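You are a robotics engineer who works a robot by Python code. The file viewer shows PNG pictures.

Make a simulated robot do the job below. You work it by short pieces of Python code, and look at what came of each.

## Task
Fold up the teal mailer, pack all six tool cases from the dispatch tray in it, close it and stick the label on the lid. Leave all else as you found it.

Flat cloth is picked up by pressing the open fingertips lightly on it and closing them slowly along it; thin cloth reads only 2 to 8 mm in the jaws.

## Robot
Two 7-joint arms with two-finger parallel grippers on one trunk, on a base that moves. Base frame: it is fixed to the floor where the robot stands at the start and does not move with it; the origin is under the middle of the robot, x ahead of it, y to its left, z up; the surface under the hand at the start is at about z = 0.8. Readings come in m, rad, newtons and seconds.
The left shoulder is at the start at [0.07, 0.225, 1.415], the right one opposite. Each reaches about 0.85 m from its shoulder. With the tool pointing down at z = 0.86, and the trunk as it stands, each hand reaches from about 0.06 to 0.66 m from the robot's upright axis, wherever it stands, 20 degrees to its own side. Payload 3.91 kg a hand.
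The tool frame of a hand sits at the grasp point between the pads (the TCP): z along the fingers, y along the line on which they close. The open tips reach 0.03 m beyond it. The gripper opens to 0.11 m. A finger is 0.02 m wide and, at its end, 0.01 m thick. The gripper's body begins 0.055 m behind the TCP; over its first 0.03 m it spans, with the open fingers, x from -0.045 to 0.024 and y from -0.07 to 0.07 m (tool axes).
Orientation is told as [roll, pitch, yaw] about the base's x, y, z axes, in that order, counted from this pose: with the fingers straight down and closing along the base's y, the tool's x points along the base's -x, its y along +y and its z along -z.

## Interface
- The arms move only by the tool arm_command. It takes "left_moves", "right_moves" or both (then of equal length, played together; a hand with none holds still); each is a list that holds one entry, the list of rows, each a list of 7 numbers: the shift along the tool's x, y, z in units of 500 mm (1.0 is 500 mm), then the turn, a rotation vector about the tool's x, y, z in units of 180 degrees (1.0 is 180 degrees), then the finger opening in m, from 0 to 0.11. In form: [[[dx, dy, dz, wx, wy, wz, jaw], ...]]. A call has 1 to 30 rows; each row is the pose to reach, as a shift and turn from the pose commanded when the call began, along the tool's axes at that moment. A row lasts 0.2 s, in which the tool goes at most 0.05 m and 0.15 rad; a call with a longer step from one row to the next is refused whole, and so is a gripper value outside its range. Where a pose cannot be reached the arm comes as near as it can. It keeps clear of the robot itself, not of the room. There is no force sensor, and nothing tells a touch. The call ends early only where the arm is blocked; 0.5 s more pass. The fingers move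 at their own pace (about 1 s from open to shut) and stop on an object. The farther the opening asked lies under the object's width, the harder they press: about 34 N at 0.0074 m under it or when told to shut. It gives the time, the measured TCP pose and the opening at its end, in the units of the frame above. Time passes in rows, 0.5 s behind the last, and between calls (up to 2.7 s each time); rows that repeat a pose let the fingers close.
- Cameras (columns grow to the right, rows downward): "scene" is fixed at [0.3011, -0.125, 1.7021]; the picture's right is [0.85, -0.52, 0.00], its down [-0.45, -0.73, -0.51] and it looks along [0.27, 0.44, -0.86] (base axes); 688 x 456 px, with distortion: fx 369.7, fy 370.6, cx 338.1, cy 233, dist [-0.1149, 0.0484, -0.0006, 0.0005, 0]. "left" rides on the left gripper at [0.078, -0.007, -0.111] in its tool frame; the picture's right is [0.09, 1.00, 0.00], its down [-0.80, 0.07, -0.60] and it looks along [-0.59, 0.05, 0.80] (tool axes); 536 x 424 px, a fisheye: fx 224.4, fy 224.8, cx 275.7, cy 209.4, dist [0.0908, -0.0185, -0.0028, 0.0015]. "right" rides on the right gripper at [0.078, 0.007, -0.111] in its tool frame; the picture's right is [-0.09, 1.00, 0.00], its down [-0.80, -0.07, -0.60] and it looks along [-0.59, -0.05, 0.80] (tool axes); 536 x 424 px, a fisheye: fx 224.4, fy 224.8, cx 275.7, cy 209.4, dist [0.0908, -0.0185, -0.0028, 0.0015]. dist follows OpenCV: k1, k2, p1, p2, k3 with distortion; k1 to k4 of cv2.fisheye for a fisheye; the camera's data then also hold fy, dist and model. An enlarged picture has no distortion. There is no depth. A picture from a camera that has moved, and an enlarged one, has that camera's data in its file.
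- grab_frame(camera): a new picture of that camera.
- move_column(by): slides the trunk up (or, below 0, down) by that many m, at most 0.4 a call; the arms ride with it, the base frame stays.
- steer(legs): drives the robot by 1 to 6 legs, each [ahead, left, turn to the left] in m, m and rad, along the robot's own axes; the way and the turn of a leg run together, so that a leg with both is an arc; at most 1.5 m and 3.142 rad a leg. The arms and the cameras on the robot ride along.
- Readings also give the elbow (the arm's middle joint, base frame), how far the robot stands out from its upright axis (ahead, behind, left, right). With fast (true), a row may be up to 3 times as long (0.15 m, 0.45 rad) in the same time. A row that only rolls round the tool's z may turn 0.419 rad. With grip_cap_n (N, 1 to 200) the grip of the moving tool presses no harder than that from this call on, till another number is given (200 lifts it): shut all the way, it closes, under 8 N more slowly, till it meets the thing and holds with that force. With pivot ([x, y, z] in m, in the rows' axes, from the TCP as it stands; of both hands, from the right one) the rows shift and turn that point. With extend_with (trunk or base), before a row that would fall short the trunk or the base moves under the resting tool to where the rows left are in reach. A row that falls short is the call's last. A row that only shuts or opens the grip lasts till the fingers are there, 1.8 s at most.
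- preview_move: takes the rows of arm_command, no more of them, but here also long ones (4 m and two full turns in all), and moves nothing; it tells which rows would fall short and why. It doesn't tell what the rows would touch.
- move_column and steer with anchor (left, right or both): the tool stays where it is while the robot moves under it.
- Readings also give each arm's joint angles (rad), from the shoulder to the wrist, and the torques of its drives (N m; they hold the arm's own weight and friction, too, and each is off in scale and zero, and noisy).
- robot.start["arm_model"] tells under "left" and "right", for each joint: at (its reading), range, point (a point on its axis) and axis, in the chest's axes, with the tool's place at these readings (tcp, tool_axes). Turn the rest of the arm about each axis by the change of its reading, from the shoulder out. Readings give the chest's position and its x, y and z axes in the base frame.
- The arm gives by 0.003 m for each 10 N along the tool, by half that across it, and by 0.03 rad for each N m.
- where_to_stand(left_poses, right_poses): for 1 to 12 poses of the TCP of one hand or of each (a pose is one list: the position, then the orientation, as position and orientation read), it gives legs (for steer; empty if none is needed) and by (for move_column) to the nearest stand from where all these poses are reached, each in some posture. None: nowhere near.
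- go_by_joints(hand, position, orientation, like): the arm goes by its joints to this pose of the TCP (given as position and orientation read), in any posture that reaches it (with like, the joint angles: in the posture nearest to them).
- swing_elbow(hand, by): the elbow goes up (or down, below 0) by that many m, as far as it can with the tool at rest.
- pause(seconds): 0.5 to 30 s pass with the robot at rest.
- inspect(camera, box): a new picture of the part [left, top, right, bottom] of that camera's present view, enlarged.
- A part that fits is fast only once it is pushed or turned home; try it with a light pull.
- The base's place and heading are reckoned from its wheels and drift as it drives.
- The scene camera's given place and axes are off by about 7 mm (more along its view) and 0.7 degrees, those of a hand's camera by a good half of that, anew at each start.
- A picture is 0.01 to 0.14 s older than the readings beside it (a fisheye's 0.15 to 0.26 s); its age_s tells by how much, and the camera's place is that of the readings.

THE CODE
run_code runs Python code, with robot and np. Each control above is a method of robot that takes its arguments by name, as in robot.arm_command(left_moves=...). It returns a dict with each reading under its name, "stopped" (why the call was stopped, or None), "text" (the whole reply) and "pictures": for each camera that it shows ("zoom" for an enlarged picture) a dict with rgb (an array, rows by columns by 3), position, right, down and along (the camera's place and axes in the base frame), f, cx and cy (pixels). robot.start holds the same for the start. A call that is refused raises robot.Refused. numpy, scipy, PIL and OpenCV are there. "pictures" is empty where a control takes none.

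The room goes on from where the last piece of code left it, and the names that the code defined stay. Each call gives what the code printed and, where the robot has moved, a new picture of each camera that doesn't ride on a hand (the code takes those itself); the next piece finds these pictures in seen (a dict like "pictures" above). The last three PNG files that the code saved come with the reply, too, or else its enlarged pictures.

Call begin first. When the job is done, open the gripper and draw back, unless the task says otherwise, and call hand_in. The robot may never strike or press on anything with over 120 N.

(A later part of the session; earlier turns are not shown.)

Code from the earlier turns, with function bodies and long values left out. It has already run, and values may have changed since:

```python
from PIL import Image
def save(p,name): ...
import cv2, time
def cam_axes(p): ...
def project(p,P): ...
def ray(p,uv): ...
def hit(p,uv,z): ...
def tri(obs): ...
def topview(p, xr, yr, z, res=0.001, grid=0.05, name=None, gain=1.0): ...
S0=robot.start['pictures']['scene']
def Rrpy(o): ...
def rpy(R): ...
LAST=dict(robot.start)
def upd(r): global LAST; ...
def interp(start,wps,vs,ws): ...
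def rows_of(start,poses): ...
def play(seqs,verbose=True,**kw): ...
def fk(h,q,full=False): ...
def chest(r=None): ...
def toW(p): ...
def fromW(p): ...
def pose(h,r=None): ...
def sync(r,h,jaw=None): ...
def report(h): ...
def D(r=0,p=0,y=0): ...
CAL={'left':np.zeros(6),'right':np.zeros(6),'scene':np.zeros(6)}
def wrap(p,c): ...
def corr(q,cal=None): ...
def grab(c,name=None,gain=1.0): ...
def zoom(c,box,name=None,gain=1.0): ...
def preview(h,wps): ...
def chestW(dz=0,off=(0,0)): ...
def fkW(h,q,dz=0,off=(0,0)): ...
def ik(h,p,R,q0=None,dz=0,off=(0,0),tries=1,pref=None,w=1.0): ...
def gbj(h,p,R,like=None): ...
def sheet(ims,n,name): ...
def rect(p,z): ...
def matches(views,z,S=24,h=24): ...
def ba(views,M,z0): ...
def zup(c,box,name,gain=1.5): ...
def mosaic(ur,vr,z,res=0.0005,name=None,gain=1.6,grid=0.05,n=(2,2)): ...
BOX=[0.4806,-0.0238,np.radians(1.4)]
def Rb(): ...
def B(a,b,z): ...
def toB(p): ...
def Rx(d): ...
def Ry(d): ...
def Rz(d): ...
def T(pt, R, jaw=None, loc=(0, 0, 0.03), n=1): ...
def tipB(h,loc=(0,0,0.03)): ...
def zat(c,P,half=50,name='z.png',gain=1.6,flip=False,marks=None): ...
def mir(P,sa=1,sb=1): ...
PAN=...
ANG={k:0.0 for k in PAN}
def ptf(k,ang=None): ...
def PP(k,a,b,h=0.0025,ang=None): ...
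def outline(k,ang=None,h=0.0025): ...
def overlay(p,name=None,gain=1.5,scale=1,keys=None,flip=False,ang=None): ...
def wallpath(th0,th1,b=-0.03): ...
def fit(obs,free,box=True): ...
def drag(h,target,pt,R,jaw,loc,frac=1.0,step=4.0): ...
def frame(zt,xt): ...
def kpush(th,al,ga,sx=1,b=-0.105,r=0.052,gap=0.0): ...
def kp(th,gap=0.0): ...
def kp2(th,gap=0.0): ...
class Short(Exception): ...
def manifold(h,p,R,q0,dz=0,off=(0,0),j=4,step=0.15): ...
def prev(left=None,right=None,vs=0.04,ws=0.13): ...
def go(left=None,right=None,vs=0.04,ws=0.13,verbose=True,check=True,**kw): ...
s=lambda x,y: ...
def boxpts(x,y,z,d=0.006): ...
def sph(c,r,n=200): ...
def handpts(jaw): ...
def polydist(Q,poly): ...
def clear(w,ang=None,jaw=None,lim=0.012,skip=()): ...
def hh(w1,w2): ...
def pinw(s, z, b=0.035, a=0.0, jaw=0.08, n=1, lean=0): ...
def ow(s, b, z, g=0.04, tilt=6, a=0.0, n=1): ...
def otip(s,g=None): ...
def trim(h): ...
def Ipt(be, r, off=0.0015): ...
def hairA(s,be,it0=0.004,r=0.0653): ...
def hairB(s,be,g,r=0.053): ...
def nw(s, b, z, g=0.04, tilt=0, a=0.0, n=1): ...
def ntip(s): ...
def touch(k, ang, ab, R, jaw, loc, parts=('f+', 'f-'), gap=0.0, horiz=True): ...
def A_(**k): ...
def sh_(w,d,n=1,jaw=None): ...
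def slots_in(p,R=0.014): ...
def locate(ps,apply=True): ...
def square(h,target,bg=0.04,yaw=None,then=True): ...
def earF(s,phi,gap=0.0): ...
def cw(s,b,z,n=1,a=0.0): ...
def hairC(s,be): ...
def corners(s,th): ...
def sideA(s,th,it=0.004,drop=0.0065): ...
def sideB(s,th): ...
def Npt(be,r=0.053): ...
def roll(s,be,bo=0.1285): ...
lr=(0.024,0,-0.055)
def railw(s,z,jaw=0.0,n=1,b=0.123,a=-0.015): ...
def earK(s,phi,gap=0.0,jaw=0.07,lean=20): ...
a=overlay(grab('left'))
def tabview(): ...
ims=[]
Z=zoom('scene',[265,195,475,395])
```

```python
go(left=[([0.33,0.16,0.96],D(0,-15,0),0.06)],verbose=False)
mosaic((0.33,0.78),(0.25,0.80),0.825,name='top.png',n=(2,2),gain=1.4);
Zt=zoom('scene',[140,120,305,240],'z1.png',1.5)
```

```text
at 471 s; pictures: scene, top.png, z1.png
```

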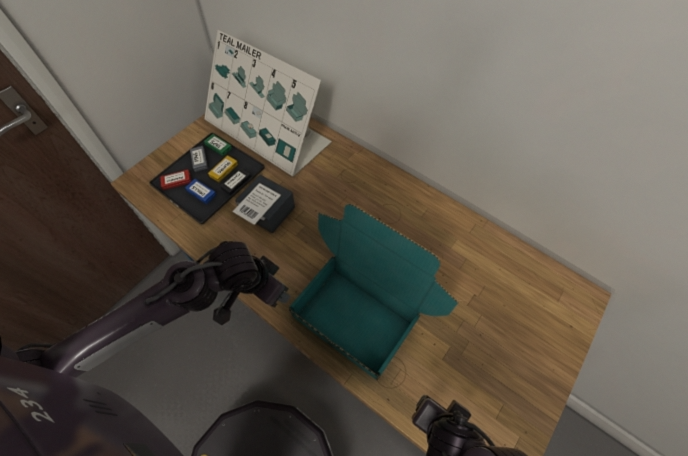

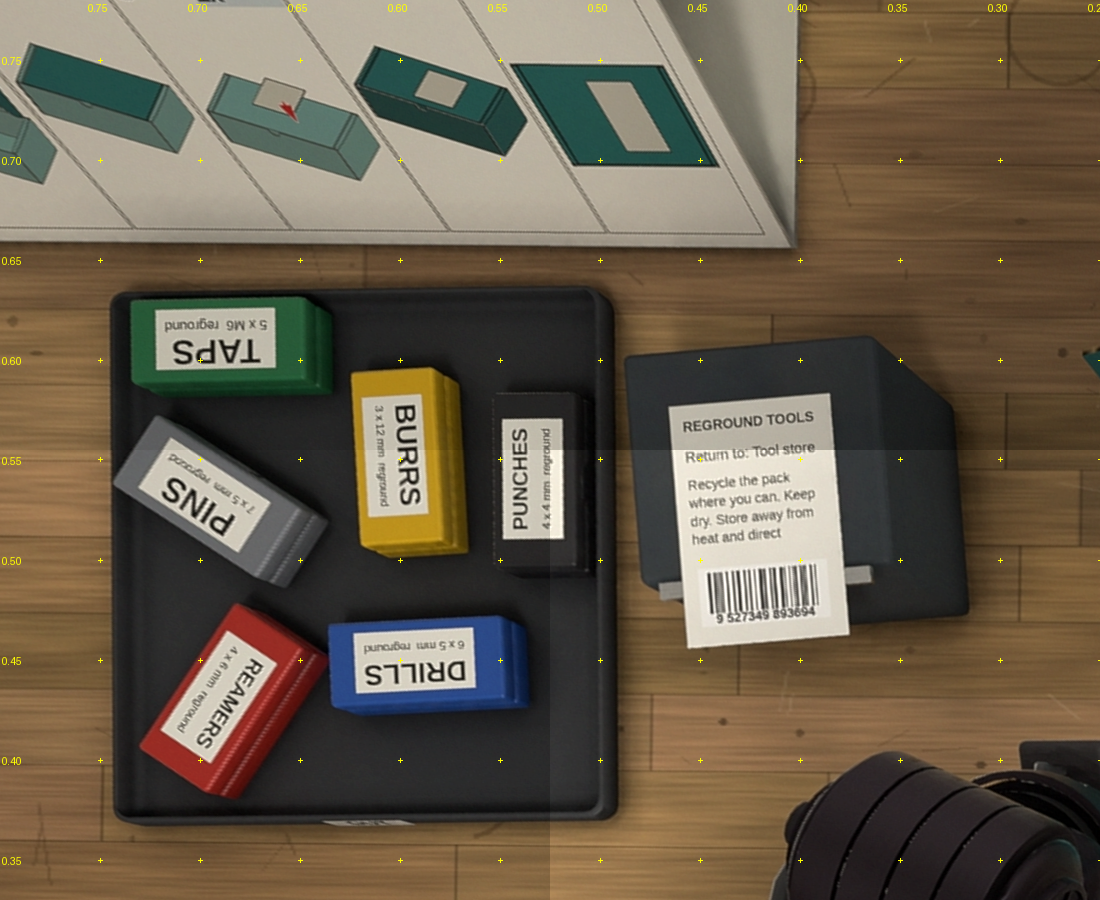

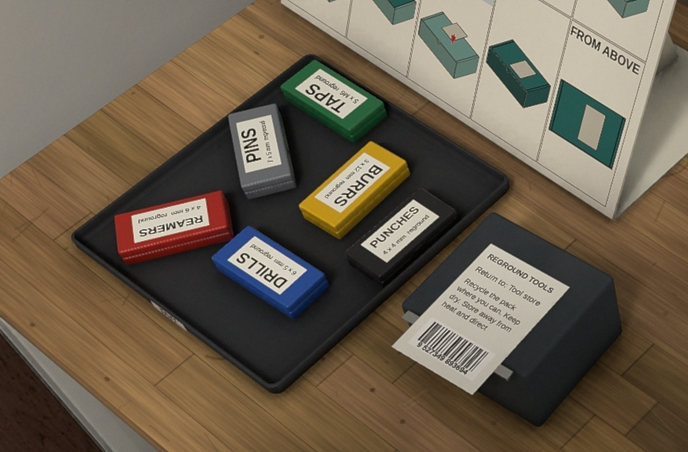

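```python
cases={'TAPS':(0.605,0.69,90),'PINS':(0.535,0.695,55),'REAM':(0.435,0.688,-33),'DRILL':(0.449,0.592,90),'BURR':(0.549,0.602,0),'PUNCH':(0.54,0.533,0)}
c0,_=chestW(); print(c0)
for (su,sv,dz) in ((0.07,0.2,-0.04),(0.07,0.26,-0.04),(0.04,0.26,-0.06),(0.10,0.26,-0.02)):
    off=(su-c0[0],sv-c0[1]); print('stand',su,sv,dz)
    for nm,P,R in (('TAPS',(0.605,0.69,0.835),D(0,0,0)),('PINS',(0.535,0.695,0.835),D(0,0,55)),('boxR',(0.42,0.04,0.835),D(0,0,0)),('boxRhigh',(0.42,0.04,0.93),D(0,0,0)),('mid',(0.38,0.35,0.95),D(0,0,0))):
        q,e1,e2=ik('left',np.array(P),R,dz=dz,off=off,tries=2); print('  ',nm,q.round(2),round(e1,4),round(e2,3))
```

```text
[-0.0675 -0.0022  1.421 ]
stand 0.07 0.2 -0.04
   TAPS [ 0.61  0.33  0.41  0.56 -0.05 -1.24 -0.47] 0.0 0.0
   PINS [ 0.32  0.22  0.56  1.   -0.02 -1.38  0.38] 0.0 0.0
   boxR [ 0.6   0.   -1.31  1.19 -1.06 -0.93  2.3 ] 0.0481 0.121
   boxRhigh [ 0.13  0.   -1.08  1.66  0.2  -1.63  0.88] 0.0609 0.132
   mid [-0.4   0.14 -0.29  2.16  0.07 -1.74  0.26] 0.0 0.0
stand 0.07 0.26 -0.04
   TAPS [ 0.48  0.21  0.36  0.8  -0.05 -1.33 -0.36] 0.0 0.0
   PINS [ 0.23  0.12  0.48  1.16 -0.02 -1.42  0.49] 0.0 0.0
   boxR [ 0.52  0.   -1.29  1.24 -0.89 -0.98  2.15] 0.0839 0.201
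   boxRhigh [ 0.15  0.   -1.11  1.62 -0.09 -1.51  1.22] 0.0922 0.215
   mid [-0.29  0.17 -0.5   2.1   0.05 -1.76  0.47] 0.0 0.0
stand 0.04 0.26 -0.06
   TAPS [ 0.6   0.24  0.32  0.68 -0.05 -1.32 -0.35] 0.0 0.0
   PINS [ 0.32  0.15  0.44  1.1  -0.02 -1.45  0.52] 0.0 0.0
   boxR [ 0.68  0.   -1.36  1.22 -1.02 -0.84  2.33] 0.0879 0.21
   boxRhigh [ 0.18  0.   -1.1   1.65 -0.   -1.55  1.11] 0.1024 0.238
   mid [-0.2   0.12 -0.47  2.06  0.07 -1.84  0.42] 0.0 0.0
stand 0.1 0.26 -0.02
   TAPS [ 0.38  0.19  0.4   0.89 -0.06 -1.31 -0.38] 0.0 0.0
   PINS [ 0.16  0.09  0.52  1.21 -0.03 -1.39  0.47] 0.0 0.0
   boxR [ 0.37  0.   -1.25  1.27 -0.7  -1.1   1.93] 0.081 0.185
   boxRhigh [ 0.13  0.   -1.14  1.59 -0.16 -1.48  1.31] 0.0833 0.192
   mid [-0.37  0.23 -0.53  2.11  0.04 -1.68  0.54] 0.0 0.0
at 471 s; pictures: none, as the robot has not moved
```

```python
OVR=None
_chestW=chestW
def chestW(dz=0,off=(0,0)):
    if OVR is None: return _chestW(dz,off)
    return np.array([OVR[0],OVR[1],OVR[3]]),Rz(OVR[2])
for OVR in ((0.02,0.22,-30,1.41),(0.04,0.24,-35,1.43),(0.02,0.26,-35,1.41)):
    print('stand',OVR)
    for nm,P,R in (('TAPS',(0.605,0.69,0.835),D(0,0,0)),('TAPSup',(0.58,0.68,0.92),D(0,0,0)),('PINS',(0.535,0.695,0.835),D(0,0,55)),('REAM',(0.435,0.69,0.835),D(0,0,-33)),('boxR',(0.42,0.04,0.835),D(0,0,0)),('boxRhigh',(0.42,0.04,0.93),D(0,0,0)),('boxLhigh',(0.42,0.16,0.93),D(0,0,0)),('mid',(0.41,0.35,0.94),D(0,-10,0))):
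        q,e1,e2=ik('left',np.array(P),R,tries=1); print('  ',nm,q.round(2),round(e1,4),round(e2,3))
OVR=None
```

```text
stand (0.02, 0.22, -30, 1.41)
   TAPS [ 0.27  0.57  1.07  0.56 -0.03 -1.18 -0.61] 0.0 0.0
   TAPSup [ 0.15  0.36  1.15  1.15 -0.   -1.54 -0.65] 0.0 0.0
   PINS [ 0.11  0.34  1.24  0.95 -0.01 -1.31  0.23] 0.0 0.0
   REAM [ 0.    0.08  1.42  1.29 -0.04 -1.38 -1.44] 0.0 0.0
   boxR [ 0.18  0.   -0.47  1.2  -0.39 -1.35  1.36] 0.0 0.0
   boxRhigh [ 0.12  0.   -0.6   1.55  0.51 -1.66  0.61] 0.0084 0.024
   boxLhigh [-0.2   0.05 -0.25  1.85  0.04 -1.65  0.73] 0.0 0.0
   mid [-0.6   0.    0.4   2.15 -0.9  -1.33  1.1 ] 0.0 0.0
stand (0.04, 0.24, -35, 1.43)
   TAPS [ 0.14  0.48  1.24  0.69 -0.04 -1.19 -0.63] 0.0 0.0
   TAPSup [ 0.08  0.28  1.29  1.23 -0.   -1.52 -0.69] 0.0 0.0
   PINS [ 0.04  0.27  1.38  1.01 -0.01 -1.28  0.19] 0.0 0.0
   REAM [-0.24  0.12  1.44  1.22 -0.78 -1.21 -0.66] 0.0001 0.0
   boxR [ 0.13  0.   -0.46  1.19 -0.24 -1.31  1.3 ] 0.0 0.0
   boxRhigh [ 0.04  0.   -0.49  1.55  0.12 -1.59  0.98] 0.0043 0.021
   boxLhigh [-0.26  0.07 -0.24  1.85  0.03 -1.58  0.83] 0.0 0.0
   mid [-0.78  0.    0.26  2.18 -0.35 -1.24  0.78] 0.0 0.0
stand (0.02, 0.26, -35, 1.41)
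   TAPS [ 0.16  0.45  1.18  0.78 -0.03 -1.26 -0.59] 0.0 0.0
   TAPSup [ 0.1   0.28  1.23  1.28  0.   -1.57 -0.63] 0.0 0.0
   PINS [ 0.06  0.24  1.32  1.09 -0.   -1.35  0.25] 0.0 0.0
   REAM [-0.07  0.01  1.5   1.38 -0.37 -1.37 -1.1 ] 0.0001 0.0
   boxR [ 0.24  0.   -0.45  1.13 -0.46 -1.33  1.51] 0.0 0.0
   boxRhigh [ 0.14  0.   -0.58  1.53  0.47 -1.66  0.72] 0.0136 0.04
   boxLhigh [-0.17  0.05 -0.24  1.82  0.04 -1.65  0.82] 0.0 0.0
   mid [-0.68  0.    0.29  2.19 -0.54 -1.35  0.93] 0.0 0.0
at 471 s; pictures: none, as the robot has not moved
```

```python
BOX[:]=[0.4135,-0.004,np.radians(1.3)]; ANG['F']=84
square('left',[0.41,0.115,0.0])
go(left=[([0.36,0.30,0.95],D(0,-15,0),0.06)],right=[([0.24,-0.33,0.98],D(0,-40,-10),0.08)])
S_before=grab('scene')
r=upd(robot.steer(legs=[[0,0,float(np.radians(-30))],[-0.045,0.232,0]])); print(r['stopped'],r['robot x, y, heading'])
for h in ('left','right'): sync(LAST,h); report(h); print(LAST[h+'_joint angles'])
print(chestW()[0])
```

```text
left pos [0.3293 0.0321 0.8655] rpy [  0.1   0.2 -88.8] jaw 0.0029 err mm [-1.3 -2.1  0.5] rot err [ 0.2 -0.1 -0.1]
left pos [0.3261 0.1529 0.8664] rpy [ -0.1   0.3 -89.9] jaw 0.0029 err mm [-1.9 -2.1  0.9] rot err [0.3 0.1 0.1]
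left pos [0.3582 0.2971 0.9498] rpy [ -0.2 -14.7   0.1] jaw 0.0598 err mm [-1.8 -2.9 -0.2] rot err [-0.2  0.3 -0. ]
right pos [ 0.2403 -0.3284  0.9792] rpy [ -0.2 -40.  -10.3] jaw 0.0799 err mm [ 0.3  1.6 -0.8] rot err [-0.2 -0.  -0.4]
None [0.0153, 0.1536, -0.153]
left pos [0.5293 0.275  0.9499] rpy [  0.  -14.8 -29.7] jaw 0.0598 err mm [0. 0. 0.] rot err [0. 0. 0.]
[-0.175, -0.082, 0.351, 1.85, -0.464, -1.396, 0.108]
right pos [ 0.1166 -0.2089  0.9797] rpy [ -0.3 -40.1 -40.2] jaw 0.0799 err mm [0. 0. 0.] rot err [0. 0. 0.]
[0.131, 1.482, -1.454, 2.222, 0.634, -0.761, 1.283]
[0.0099 0.2274 1.421 ]
at 499 s; pictures: scene
```

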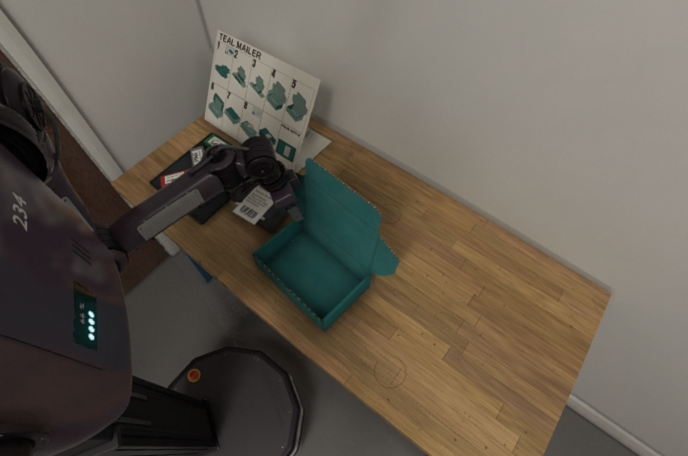

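```python
Z=zoom('scene',[235,135,415,340]); overlay(Z,'z1.png',scale=1.6)
overlay(grab('left'),'o.png',scale=1.4);
```

```text
at 499 s; pictures: z1.png, o.png
```

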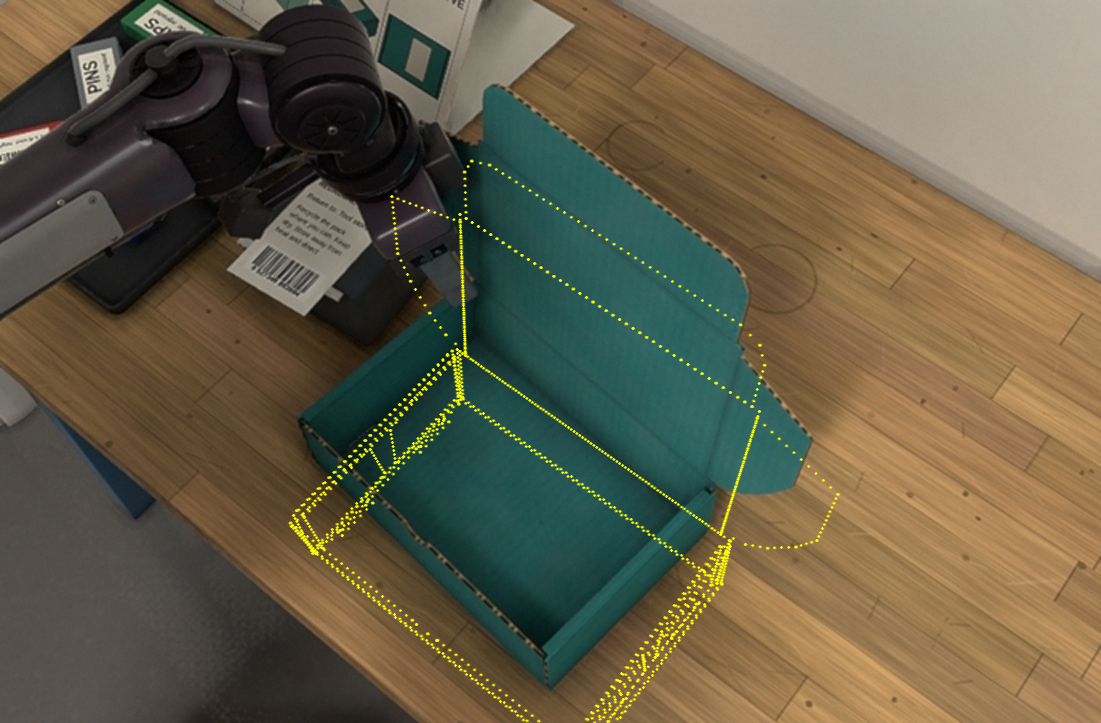

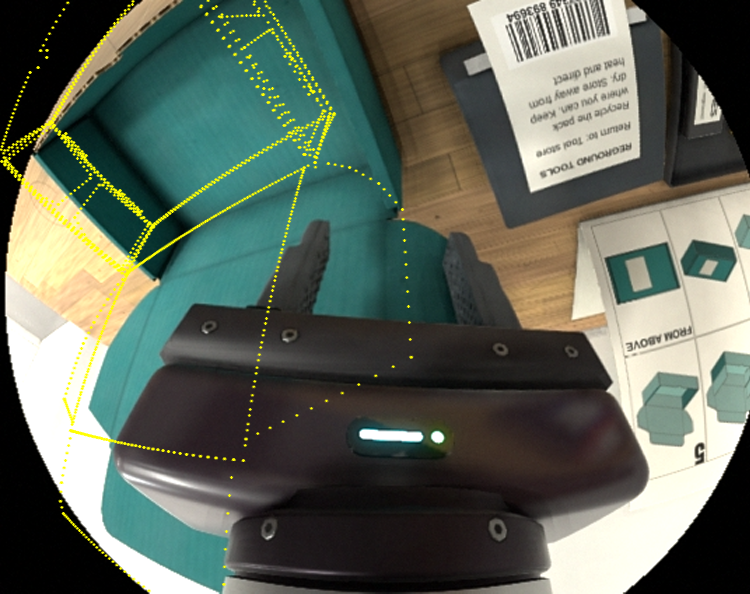

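```python
go(left=[([0.43,0.32,0.955],D(0,-12,-25),0.06)]); print(LAST['left_joint angles'])
S_after=grab('scene')
d=np.abs(S_after['rgb'].astype(int)-S0['rgb'].astype(int)).sum(2)
pl=grab('left','l.png',1.4)
Z=zoom('scene',[235,135,415,340],'z1.png',1.6)
```

```text
left pos [0.4301 0.3208 0.9532] rpy [ -0.1 -12.3 -25. ] jaw 0.0598 err mm [ 0.1  0.8 -1.8] rot err [-0.2 -0.2 -0. ]
[-0.492, -0.162, 0.394, 2.121, -0.635, -1.363, 0.305]
at 501 s; pictures: scene, l.png, z1.png
```

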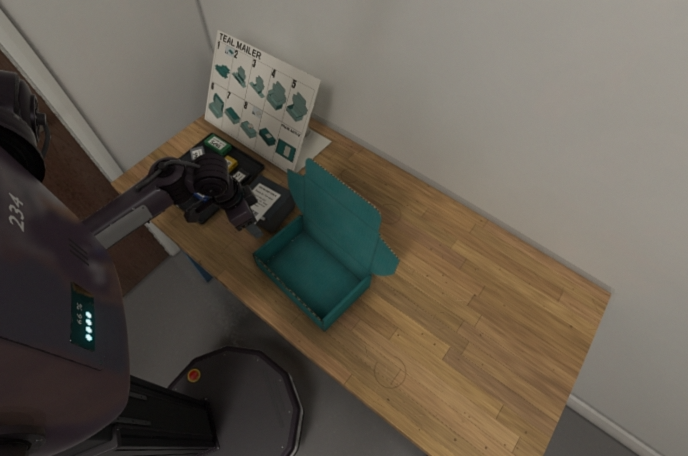

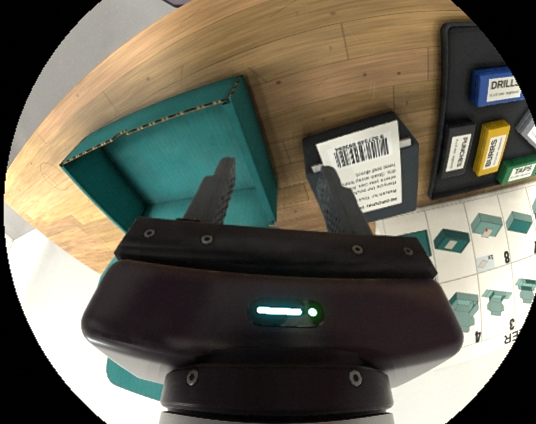

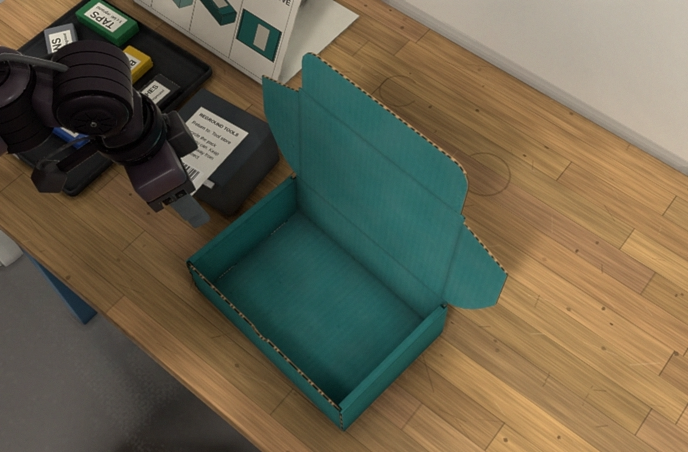

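```python
BOX[:]=[0.447,0.16,np.radians(-12)]
fit([(Z,('F',-.1525,.1232,.0015),(188,262)),(Z,('F',-.1525,-.1232,.0015),(341,410)),(Z,('F',-.082,-.1232,0),(344,430)),(Z,('K',.153,-.1232,.0015),(445,304)),(Z,('K',.153,.1232,.0015),(296,174)),(Z,('WL',.284,.1765),(262,76)),(Z,('WR',.284,-.1765),(508,275))],['F','K','lid'])
bs=list(BOX)
fit([(pl,('F',-.1525,.1232,.0015),(230,98)),(pl,('F',-.1525,-.1232,.0015),(62,165)),(pl,('F',-.082,.1232,0),(243,76)),(pl,('F',-.142,0,.0015),(127,127))],[])
print(np.array(BOX)-bs)
a=overlay(pl,scale=1.3)
go(left=[([0.42,0.45,0.96],D(0,-12,0),0.07),([0.50,0.62,0.95],D(0,-12,0),0.07)]); print(LAST['left_joint angles']); robot.pause(seconds=0.5)
pt=grab('left'); Image.fromarray(np.hstack([a,cv2.resize(pt['rgb'],None,fx=1.3,fy=1.3)])).save('o.png')
```

```text
BOX 0.4533 0.1547 -6.28 {'F': 88.4, 'K': 88.5, 'lid': -4.5} res [1.6 0.8 2.4 1.8 1.6 0.3 0.3]
BOX 0.4538 0.1599 -6.84 {} res [0.5 1.9 1.4 3.3]
[ 0.0005  0.0052 -0.0098]
left pos [0.5013 0.6235 0.9484] rpy [ -0.6 -11.7  -0.1] jaw 0.0698 err mm [ 1.3  3.5 -1.6] rot err [-0.6  0.3 -0.2]
[-0.688, 0.628, 0.817, 1.588, -1.199, -0.616, 1.241]
at 505 s; pictures: scene, o.png
```

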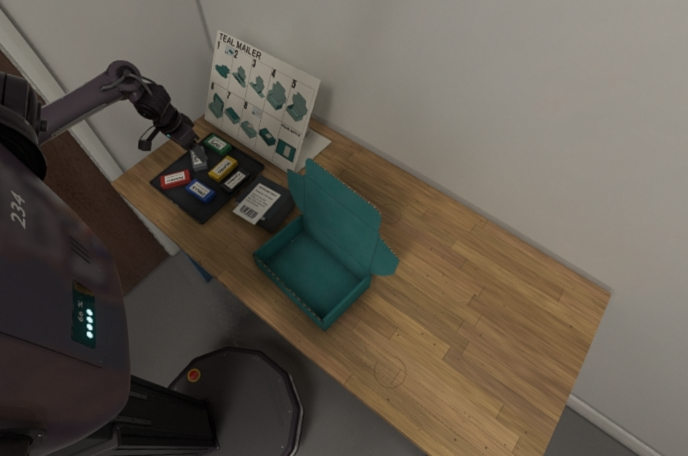

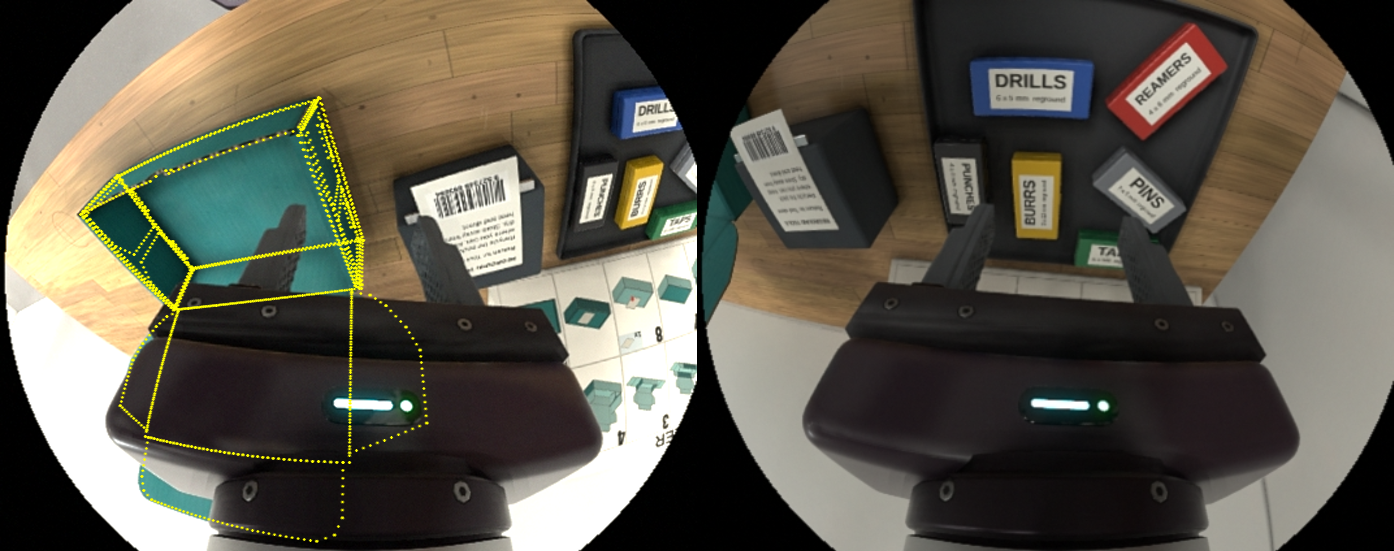

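```python
CAL['scene'][:3]+=np.array([0.0005,0.005,0]); BOX[:]=[0.4538,0.159,np.radians(-6.6)]
Zc=zoom('left',[160,0,440,220]); Zt=zoom('scene',[140,120,305,240])
a=np.array(topview(Zc,(0.36,0.66),(0.47,0.77),0.828,res=0.0005,gain=1.5)); b=np.array(topview(Zt,(0.36,0.66),(0.47,0.77),0.828,res=0.0005,gain=1.5))
sheet([a,b],2,'o.png')
```

```text
at 505 s; pictures: o.png
```

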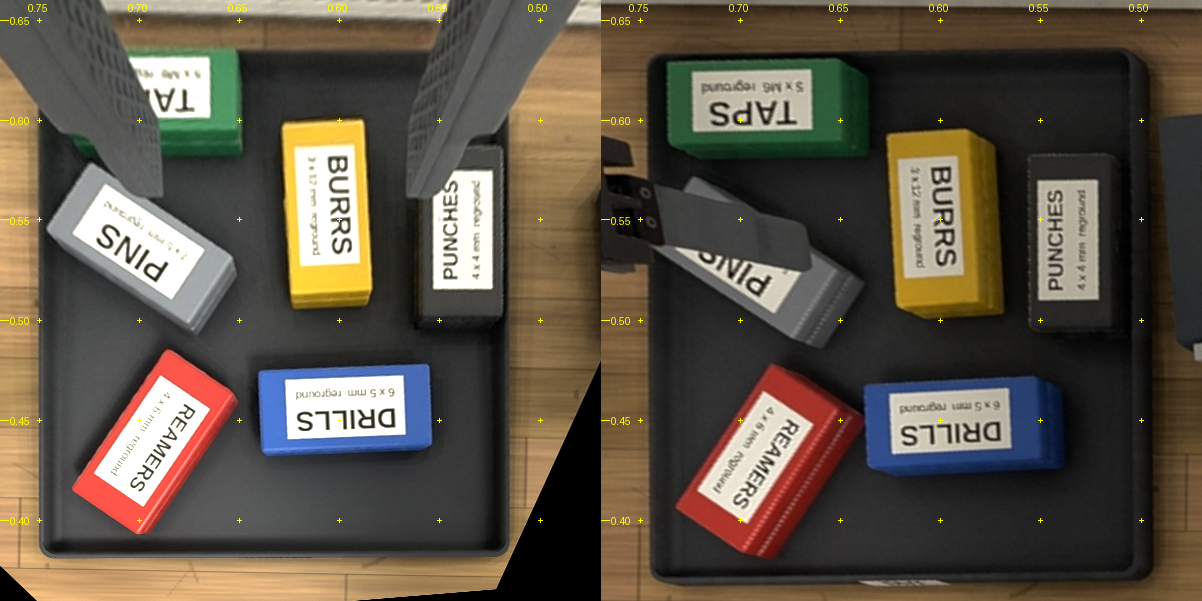

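```python
CAL['scene'][:3]+=np.array([0.003,0,0])
CS={'DRILLS':(0.456,0.5975,91.9),'REAMERS':(0.440,0.692,-34.8),'PINS':(0.539,0.702,56.3),'BURRS':(0.5575,0.6065,2.6),'PUNCHES':(0.545,0.5385,0.5),'TAPS':(0.618,0.692,1.0)}
def tw(u,v,ztip,yaw,jaw,pitch=0,n=1):
    R=Ry(pitch)@D(0,0,yaw); return (np.array([u,v,ztip])-R@np.array([0,0,0.03]),R,jaw,n)
def hover(nm,jaw=0.06,zt=0.845):
    u,v,y=CS[nm]; go(left=[tw(u,v,0.885,y,jaw),tw(u,v,zt,y,jaw)]); print(LAST['left_joint angles']); trim('left')
    p=grab('left'); I=np.array(topview(p,(u-0.075,u+0.075),(v-0.075,v+0.075),0.828,res=0.0004,grid=0,gain=1.5)).copy()
    L,Wd=(0.0425,0.0205) if nm!='TAPS' else (0.0205,0.0425)
    c=np.array([(sx*L,sy*Wd,0) for sx,sy in((1,1),(1,-1),(-1,-1),(-1,1))])@Rz(y).T
    cv2.polylines(I,[np.c_[(0.075-c[:,1])/0.0004,(0.075-c[:,0])/0.0004].astype(np.int32)],True,(255,255,0),1)
    return I
I=hover('DRILLS'); Image.fromarray(I).save('o.png')
```

```text
left pos [0.4558 0.5998 0.8729] rpy [ 0.3  0.1 91.5] jaw 0.0594 err mm [-0.2  2.3 -2.1] rot err [-0.1  0.3 -0.4]
[-0.511, 0.527, 0.696, 1.4, -1.25, -0.812, 2.749]
at 509 s; pictures: scene, o.png
```

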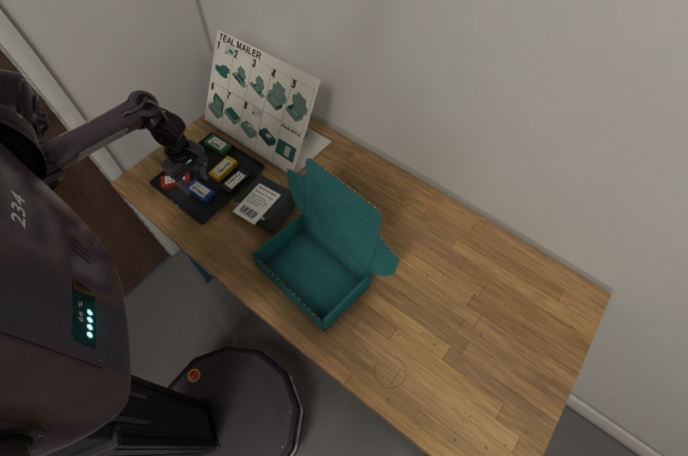

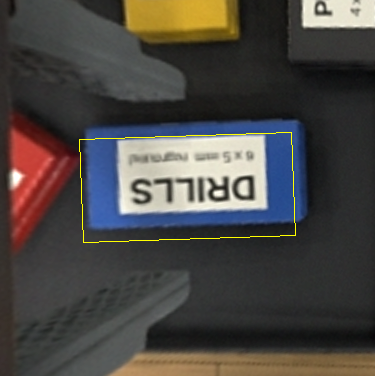

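```python
def findcase(nm,p=None,z=0.828):
    u,v,y=CS[nm]; p=p or grab('left'); res=0.0004
    I=np.array(topview(p,(u-0.06,u+0.06),(v-0.06,v+0.06),z,res=res,grid=0)); g=I.min(2).astype(np.uint8)
    m=(g>0.72*np.percentile(g[110:190,110:190],90)).astype(np.uint8); m=cv2.morphologyEx(m,cv2.MORPH_CLOSE,np.ones((7,7),np.uint8))
    best=None
    for c in cv2.findContours(m,cv2.RETR_EXTERNAL,cv2.CHAIN_APPROX_NONE)[0]:
        (cx,cy),(w,h),an=cv2.minAreaRect(c); L,Wd=max(w,h)*res,min(w,h)*res
        if np.hypot(cx-150,cy-150)*res<0.018 and 0.05<L<0.068 and 0.025<Wd<0.036:
            t=np.radians(an if w>=h else an+90); yaw=np.degrees(np.arctan2(-np.cos(t),-np.sin(t)))
            ref=y if nm!='TAPS' else y+90; dy=(yaw-ref+90)%180-90
            best=(u+0.06-cy*res,v+0.06-cx*res,y+dy); print(nm,'label',round(L,4),round(Wd,4),'shift',round((best[0]-u)*1000,1),round((best[1]-v)*1000,1),round(dy,1))
    return best
def pick(nm,jaw=0.06,zg=0.811):
    b=findcase(nm)
    if b is None: raise Exception('not found')
    CS[nm]=b; u,v,y=b
    go(left=[tw(u,v,0.843,y,jaw,n=2),tw(u,v,zg,y,jaw,n=3)],vs=0.02)
    go(left=[(None,None,0.0,6)],grip_cap_n=20)
    zt=pose('left')[0][2]-0.03
    go(left=[tw(u,v,0.84,y,0.0,n=3),tw(u-0.005,v,0.90,y,0.0)],verbose=False); print('held',LAST['left_grip_width'],'tip z at grip',zt)
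    return zt
zt=pick('DRILLS'); grab('left','l.png',1.5);
```

```text
DRILLS label 0.0591 0.0296 shift 5.4 -1.6 0.1
left pos [0.4624 0.5945 0.8413] rpy [-0.4  0.2 92.2] jaw 0.0594 err mm [ 1.  -1.4  0.3] rot err [-0.2 -0.4  0.2]
left pos [0.4621 0.5945 0.8415] rpy [-0.2  0.2 92.2] jaw 0.0414 err mm [ 0.7 -1.4  0.5] rot err [-0.2 -0.2  0.1]
held 0.0414 tip z at grip 0.8115
at 514 s; pictures: scene, l.png
```

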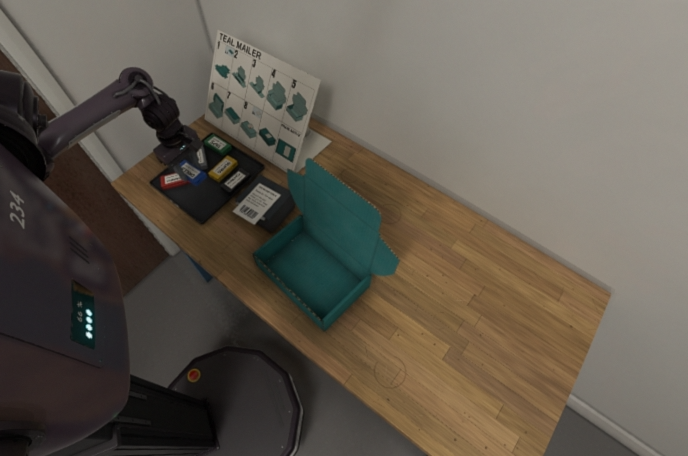

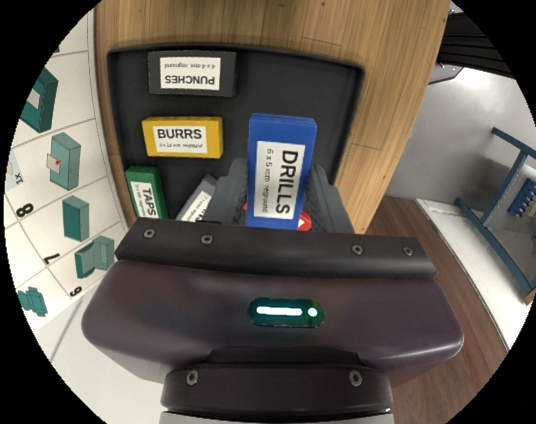

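```python
def carry(b,a=0.012,yawb=0):
    y=np.degrees(BOX[2])+yawb; P=B(a,b,0)
    w=[tw(0.45,0.56,0.905,y if yawb==0 else y,0.0,-8),tw(0.43,0.43,0.91,y,0.0,-12),tw(0.44,0.30,0.905,y,0.0,-8),tw(P[0]-0.01,P[1],0.893,y,0.0,-2),tw(P[0],P[1],0.885,y,0.0,0)]
    print([clear(x,jaw=0.042) for x in w]); go(left=w); print(LAST['left_joint angles'])
carry(-0.062)
pl=grab('left'); overlay(pl,'o.png',scale=1.5);
```

```text
['', '', '', '', '']
left pos [0.4615 0.0934 0.9169] rpy [-0.1 -0.2 -6.4] jaw 0.0414 err mm [ 3.  -2.6  1.9] rot err [-0.1 -0.2  0.2]
[0.661, 0.37, -0.941, 1.262, -1.414, -0.838, 2.52]
at 521 s; pictures: scene, o.png
```

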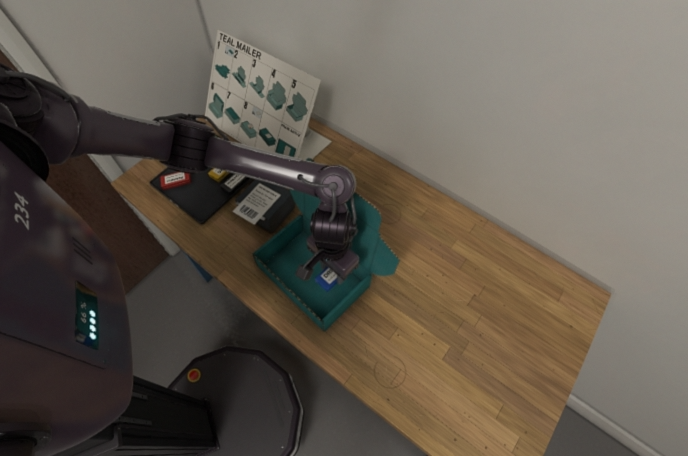

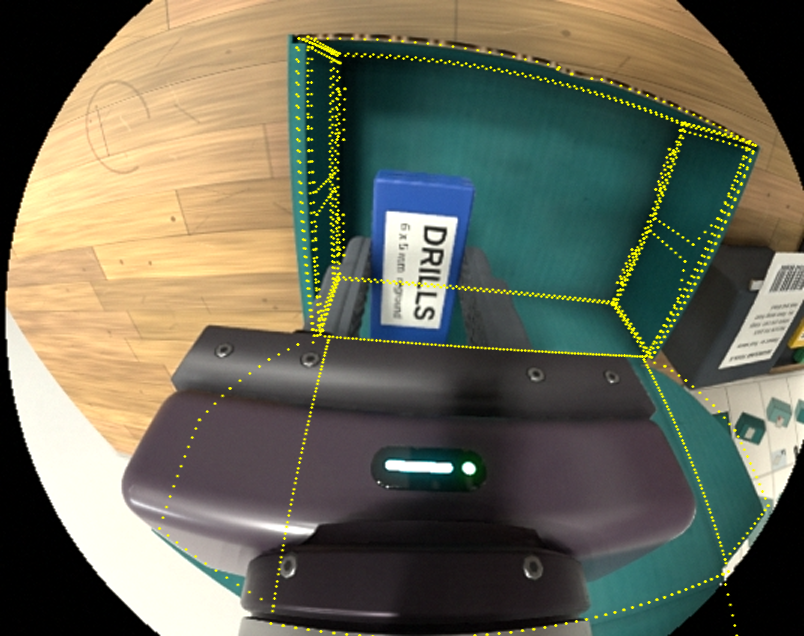

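```python
def armclear(h,q=None,ang=None):
    q=LAST[h+'_joint angles'] if q is None else q
    _,_,pts=fkW(h,q); P=np.vstack([np.linspace(pts[3],pts[4],12),np.linspace(pts[4],pts[5],5)]); X=toB(P); out={}
    for k in ('lid','tuck','WL','WR'):
        R,t=ptf(k,ang); Y=(X-t)@R; out[k]=round((np.hypot(polydist(Y[:,:2],PAN[k][3]),Y[:,2]).min()-0.05)*1000)
    return out,toB(pts[4]).round(3),toB(pts[5]).round(3)
print(armclear('left'))
P=B(0.012,-0.062,0); w=tw(P[0],P[1],0.811,np.degrees(BOX[2]),0.0)
q=np.array(LAST['left_joint angles']); qq,_,_=ik('left',w[0],w[1],pref=q,w=3); print(qq,armclear('left',qq))
```

```text
({'lid': 67, 'tuck': 30, 'WL': 136, 'WR': 82}, array([ 0.058, -0.031,  0.358]), array([ 0.013, -0.063,  0.307]))
[ 0.6133  0.3199 -1.0202  1.0512 -1.104  -0.7946  2.2445] ({'lid': 26, 'tuck': 12, 'WL': 99, 'WR': 54}, array([ 0.045, -0.02 ,  0.284]), array([ 0.012, -0.062,  0.231]))
at 521 s; pictures: none, as the robot has not moved
```

```python
def place(b,ztip,a=0.006,yawb=0,jo=0.051):
    y=np.degrees(BOX[2])+yawb; P=B(a,b,0); trim('left')
    go(left=[tw(P[0],P[1],ztip+0.012,y,0.0)],vs=0.025,verbose=False); print(armclear('left')[0]); trim('left')
    go(left=[tw(P[0],P[1],ztip,y,0.0,n=4)]); 
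    go(left=[(None,None,jo,4)],verbose=False)
    go(left=[tw(P[0],P[1],ztip+0.03,y,jo,n=3),tw(P[0]-0.005,P[1],0.893,y,jo,-2)],verbose=False)
    return grab('left')
def back(nm,jaw=0.06):
    y=CS[nm][2]; y0=np.degrees(BOX[2])
    go(left=[tw(0.44,0.30,0.905,y0,jaw,-8),tw(0.43,0.43,0.91,y0,jaw,-12),tw(0.45,0.56,0.90,(y0+y)/2,jaw,-6)],verbose=False)
    return hover(nm,jaw)
pl=place(-0.062,0.810); a=overlay(pl)
I=back('REAMERS'); Image.fromarray(np.hstack([a,cv2.resize(I,(424,424))])).save('o.png')
```

```text
{'lid': 35, 'tuck': 17, 'WL': 104, 'WR': 61}
left pos [0.4512 0.0993 0.8408] rpy [-0.1 -0.1 -6.4] jaw 0.0414 err mm [-1.5  2.6  0.8] rot err [-0.1 -0.1  0.2]
left pos [0.4369 0.6946 0.8776] rpy [  0.1   0.1 -34.8] jaw 0.06 err mm [-3.1  2.6  2.6] rot err [ 0.1  0.  -0. ]
[-0.082, 1.602, -1.253, 1.407, -0.237, 0.187, 1.449]
at 531 s; pictures: scene, o.png
```

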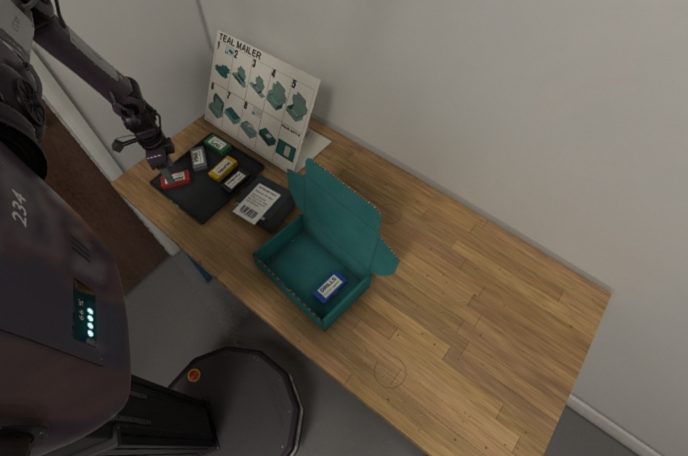

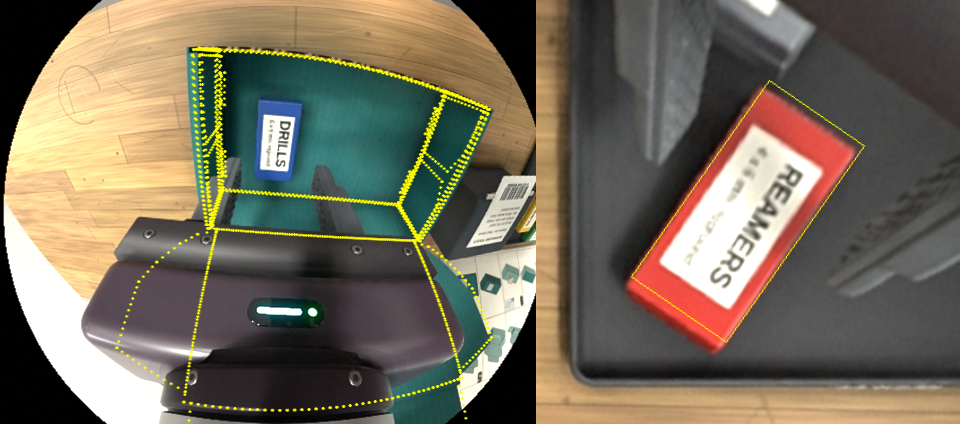

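```python
print(toW(LAST['left_elbow']),fkW('left',LAST['left_joint angles'])[2].round(3))
S=grab('scene'); print('table corners',hit(S,[(111,183),(203,117),(611,292)],0.8).round(3))
print('wall/floor line',hit(S,[(178,250),(168,255)],0.0).round(3))
```

```text
[0.334  0.648  1.4105] [[0.144 0.33  1.42 ]
 [0.179 0.391 1.42 ]
 [0.224 0.469 1.422]
 [0.333 0.649 1.409]
 [0.427 0.681 1.141]
 [0.434 0.693 1.068]
 [0.434 0.693 1.013]]
table corners [[ 0.301  0.871  0.8  ]
 [ 0.681  0.857  0.8  ]
 [ 0.908 -0.508  0.8  ]]
wall/floor line [[0.371 1.076 0.   ]
 [0.318 1.096 0.   ]]
at 531 s; pictures: none, as the robot has not moved
```

```python
zt=pick('REAMERS'); assert LAST['left_grip_width']>0.038
carry(0.0,a=0.006); print(armclear('left'))
a=overlay(grab('left'))
c=armclear('left')[0]; assert min(c.values())>15
pl=place(0.0,zt-0.0015); b=overlay(pl)
I=back('PINS'); Image.fromarray(np.hstack([a,b,cv2.resize(I,(424,424))])).save('o.png')
```

```text
REAMERS label 0.0588 0.0296 shift -1.8 2.8 0.8
left pos [0.4386 0.6954 0.8409] rpy [  0.1  -0.1 -34.3] jaw 0.06 err mm [ 0.4  0.6 -0.1] rot err [ 0.  -0.1 -0.3]
left pos [0.4385 0.6956 0.8404] rpy [  0.    0.2 -34. ] jaw 0.0413 err mm [ 0.3  0.8 -0.6] rot err [0.1 0.2 0. ]
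held 0.0413 tip z at grip 0.8104
['', '', '', '', '']
left pos [0.4607 0.1587 0.9146] rpy [ 0.1 -0.2 -6.6] jaw 0.0413 err mm [ 0.9  0.4 -0.4] rot err [ 0.1 -0.2  0. ]
[0.661, 0.6, -1.072, 1.477, -1.358, -0.698, 2.585]
({'lid': 75, 'tuck': 44, 'WL': 121, 'WR': 123}, array([0.044, 0.026, 0.365]), array([0.003, 0.001, 0.307]))
{'lid': 39, 'tuck': 19, 'WL': 77, 'WR': 102}
left pos [0.46   0.1576 0.8399] rpy [-0.  -0.3 -6.4] jaw 0.0413 err mm [ 0.3 -0.7  1. ] rot err [-0.  -0.3  0.2]
left pos [0.5432 0.7012 0.8728] rpy [-0.1  0.1 56.4] jaw 0.0605 err mm [ 4.2 -0.8 -2.2] rot err [-0.1 -0.1  0.1]
[0.216, 1.358, -1.148, 0.939, -0.658, 0.302, 2.744]
at 551 s; pictures: scene, o.png
```

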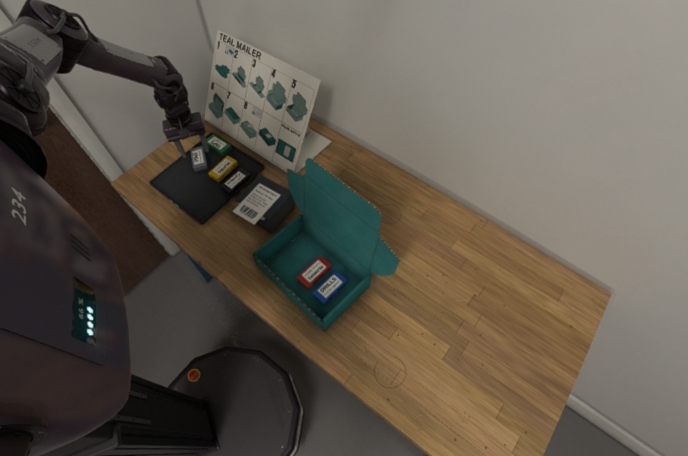

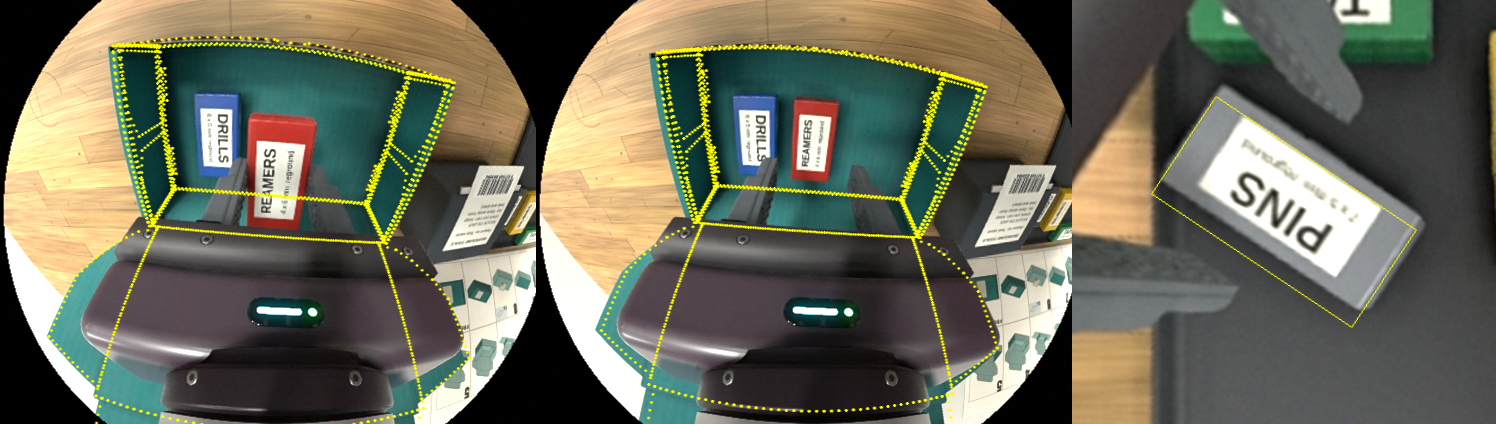

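```python
zt=pick('PINS'); assert LAST['left_grip_width']>0.038
carry(0.062,a=0.006); print(armclear('left'))
a=overlay(grab('left'))
c=armclear('left')[0]; assert min(c.values())>15
pl=place(0.062,zt-0.0015); b=overlay(pl)
I=back('BURRS',0.056); Image.fromarray(np.hstack([a,b,cv2.resize(I,(424,424))])).save('o.png')
```

```text
PINS label 0.059 0.0296 shift 5.5 -1.8 0.0
left pos [0.5432 0.6992 0.8418] rpy [-0.2 -0.1 56.3] jaw 0.0605 err mm [-1.4 -1.   0.8] rot err [-0.1 -0.2 -0. ]
left pos [0.5428 0.7009 0.8419] rpy [-0.1  0.1 56.1] jaw 0.0414 err mm [-1.7  0.7  0.9] rot err [-0.1  0.  -0.2]
held 0.0414 tip z at grip 0.8119
['', '', '', '', '']
left pos [0.4631 0.2172 0.9156] rpy [ 0.1 -0.1 -6.9] jaw 0.0414 err mm [-3.8 -2.7  0.6] rot err [ 0.  -0.1 -0.3]
[0.55, 0.768, -0.998, 1.6, -1.312, -0.67, 2.503]
({'lid': 78, 'tuck': 49, 'WL': 93, 'WR': 170}, array([0.037, 0.088, 0.368]), array([0.   , 0.061, 0.309]))
{'lid': 45, 'tuck': 26, 'WL': 54, 'WR': 156}
left pos [0.4669 0.2209 0.8414] rpy [ 0.   0.  -6.3] jaw 0.0414 err mm [0. 1. 1.] rot err [0.  0.  0.3]
left pos [0.5547 0.6081 0.8732] rpy [-0.5  0.2  3. ] jaw 0.0565 err mm [-2.8  1.6 -1.8] rot err [-0.5  0.2  0.4]
[0.195, 1.335, -0.963, 1.152, -0.782, 0.073, 1.892]
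at 571 s; pictures: scene, o.png
```

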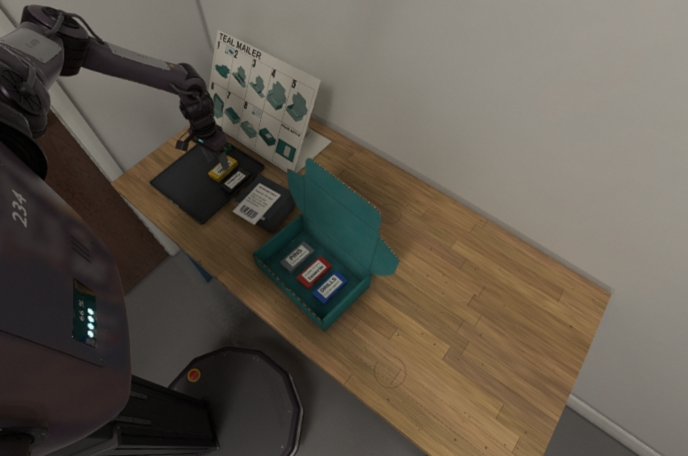

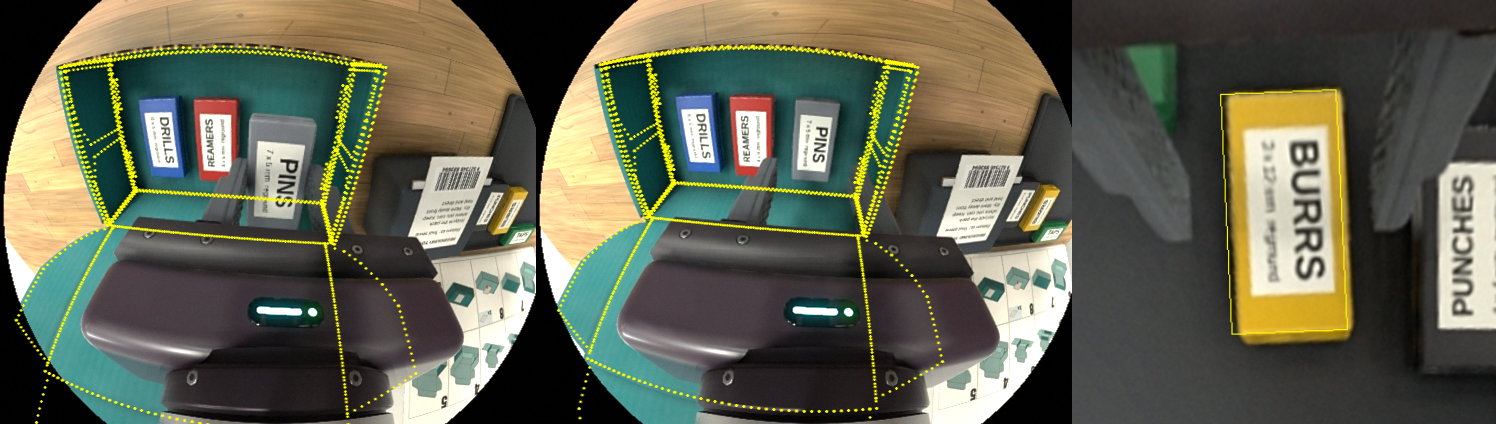

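```python
zt=pick('BURRS',0.056); assert LAST['left_grip_width']>0.038
carry(-0.060,a=0.006); print(armclear('left'))
a=overlay(grab('left'))
c=armclear('left')[0]; assert min(c.values())>15
pl=place(-0.060,zt-0.0015+0.024); b=overlay(pl)
I=back('PUNCHES',0.056); Image.fromarray(np.hstack([a,b,cv2.resize(I,(424,424))])).save('o.png')
```

```text
BURRS label 0.0585 0.0291 shift 0.5 -1.7 0.0
left pos [0.5578 0.6043 0.8407] rpy [0.3 0.2 3. ] jaw 0.0565 err mm [-0.3 -0.5 -0.3] rot err [0.3 0.2 0.4]
left pos [0.5577 0.6042 0.8422] rpy [ 0.5 -0.1  2.3] jaw 0.0414 err mm [-0.3 -0.6  1.2] rot err [ 0.5 -0.1 -0.3]
held 0.0414 tip z at grip 0.8121999999999999
['', '', '', '', '']
left pos [0.4517 0.0972 0.9106] rpy [ 0.5 -0.3 -6.8] jaw 0.0414 err mm [-1.1 -1.6 -4.4] rot err [ 0.4 -0.3 -0.2]
[0.693, 0.398, -1.045, 1.29, -1.384, -0.78, 2.571]
({'lid': 73, 'tuck': 38, 'WL': 141, 'WR': 88}, array([ 0.046, -0.034,  0.356]), array([ 0.001, -0.062,  0.302]))
{'lid': 52, 'tuck': 21, 'WL': 122, 'WR': 71}
left pos [0.4533 0.0981 0.8632] rpy [ 0.2  0.1 -6.4] jaw 0.0414 err mm [ 0.4 -0.6 -1.5] rot err [0.2 0.  0.2]
left pos [0.5448 0.5349 0.8731] rpy [-0.2 -0.2  0.5] jaw 0.0567 err mm [-0.2 -3.6 -1.9] rot err [-0.2 -0.2  0. ]
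[0.206, 1.309, -0.916, 1.33, -0.829, -0.098, 1.97]
at 592 s; pictures: scene, o.png
```

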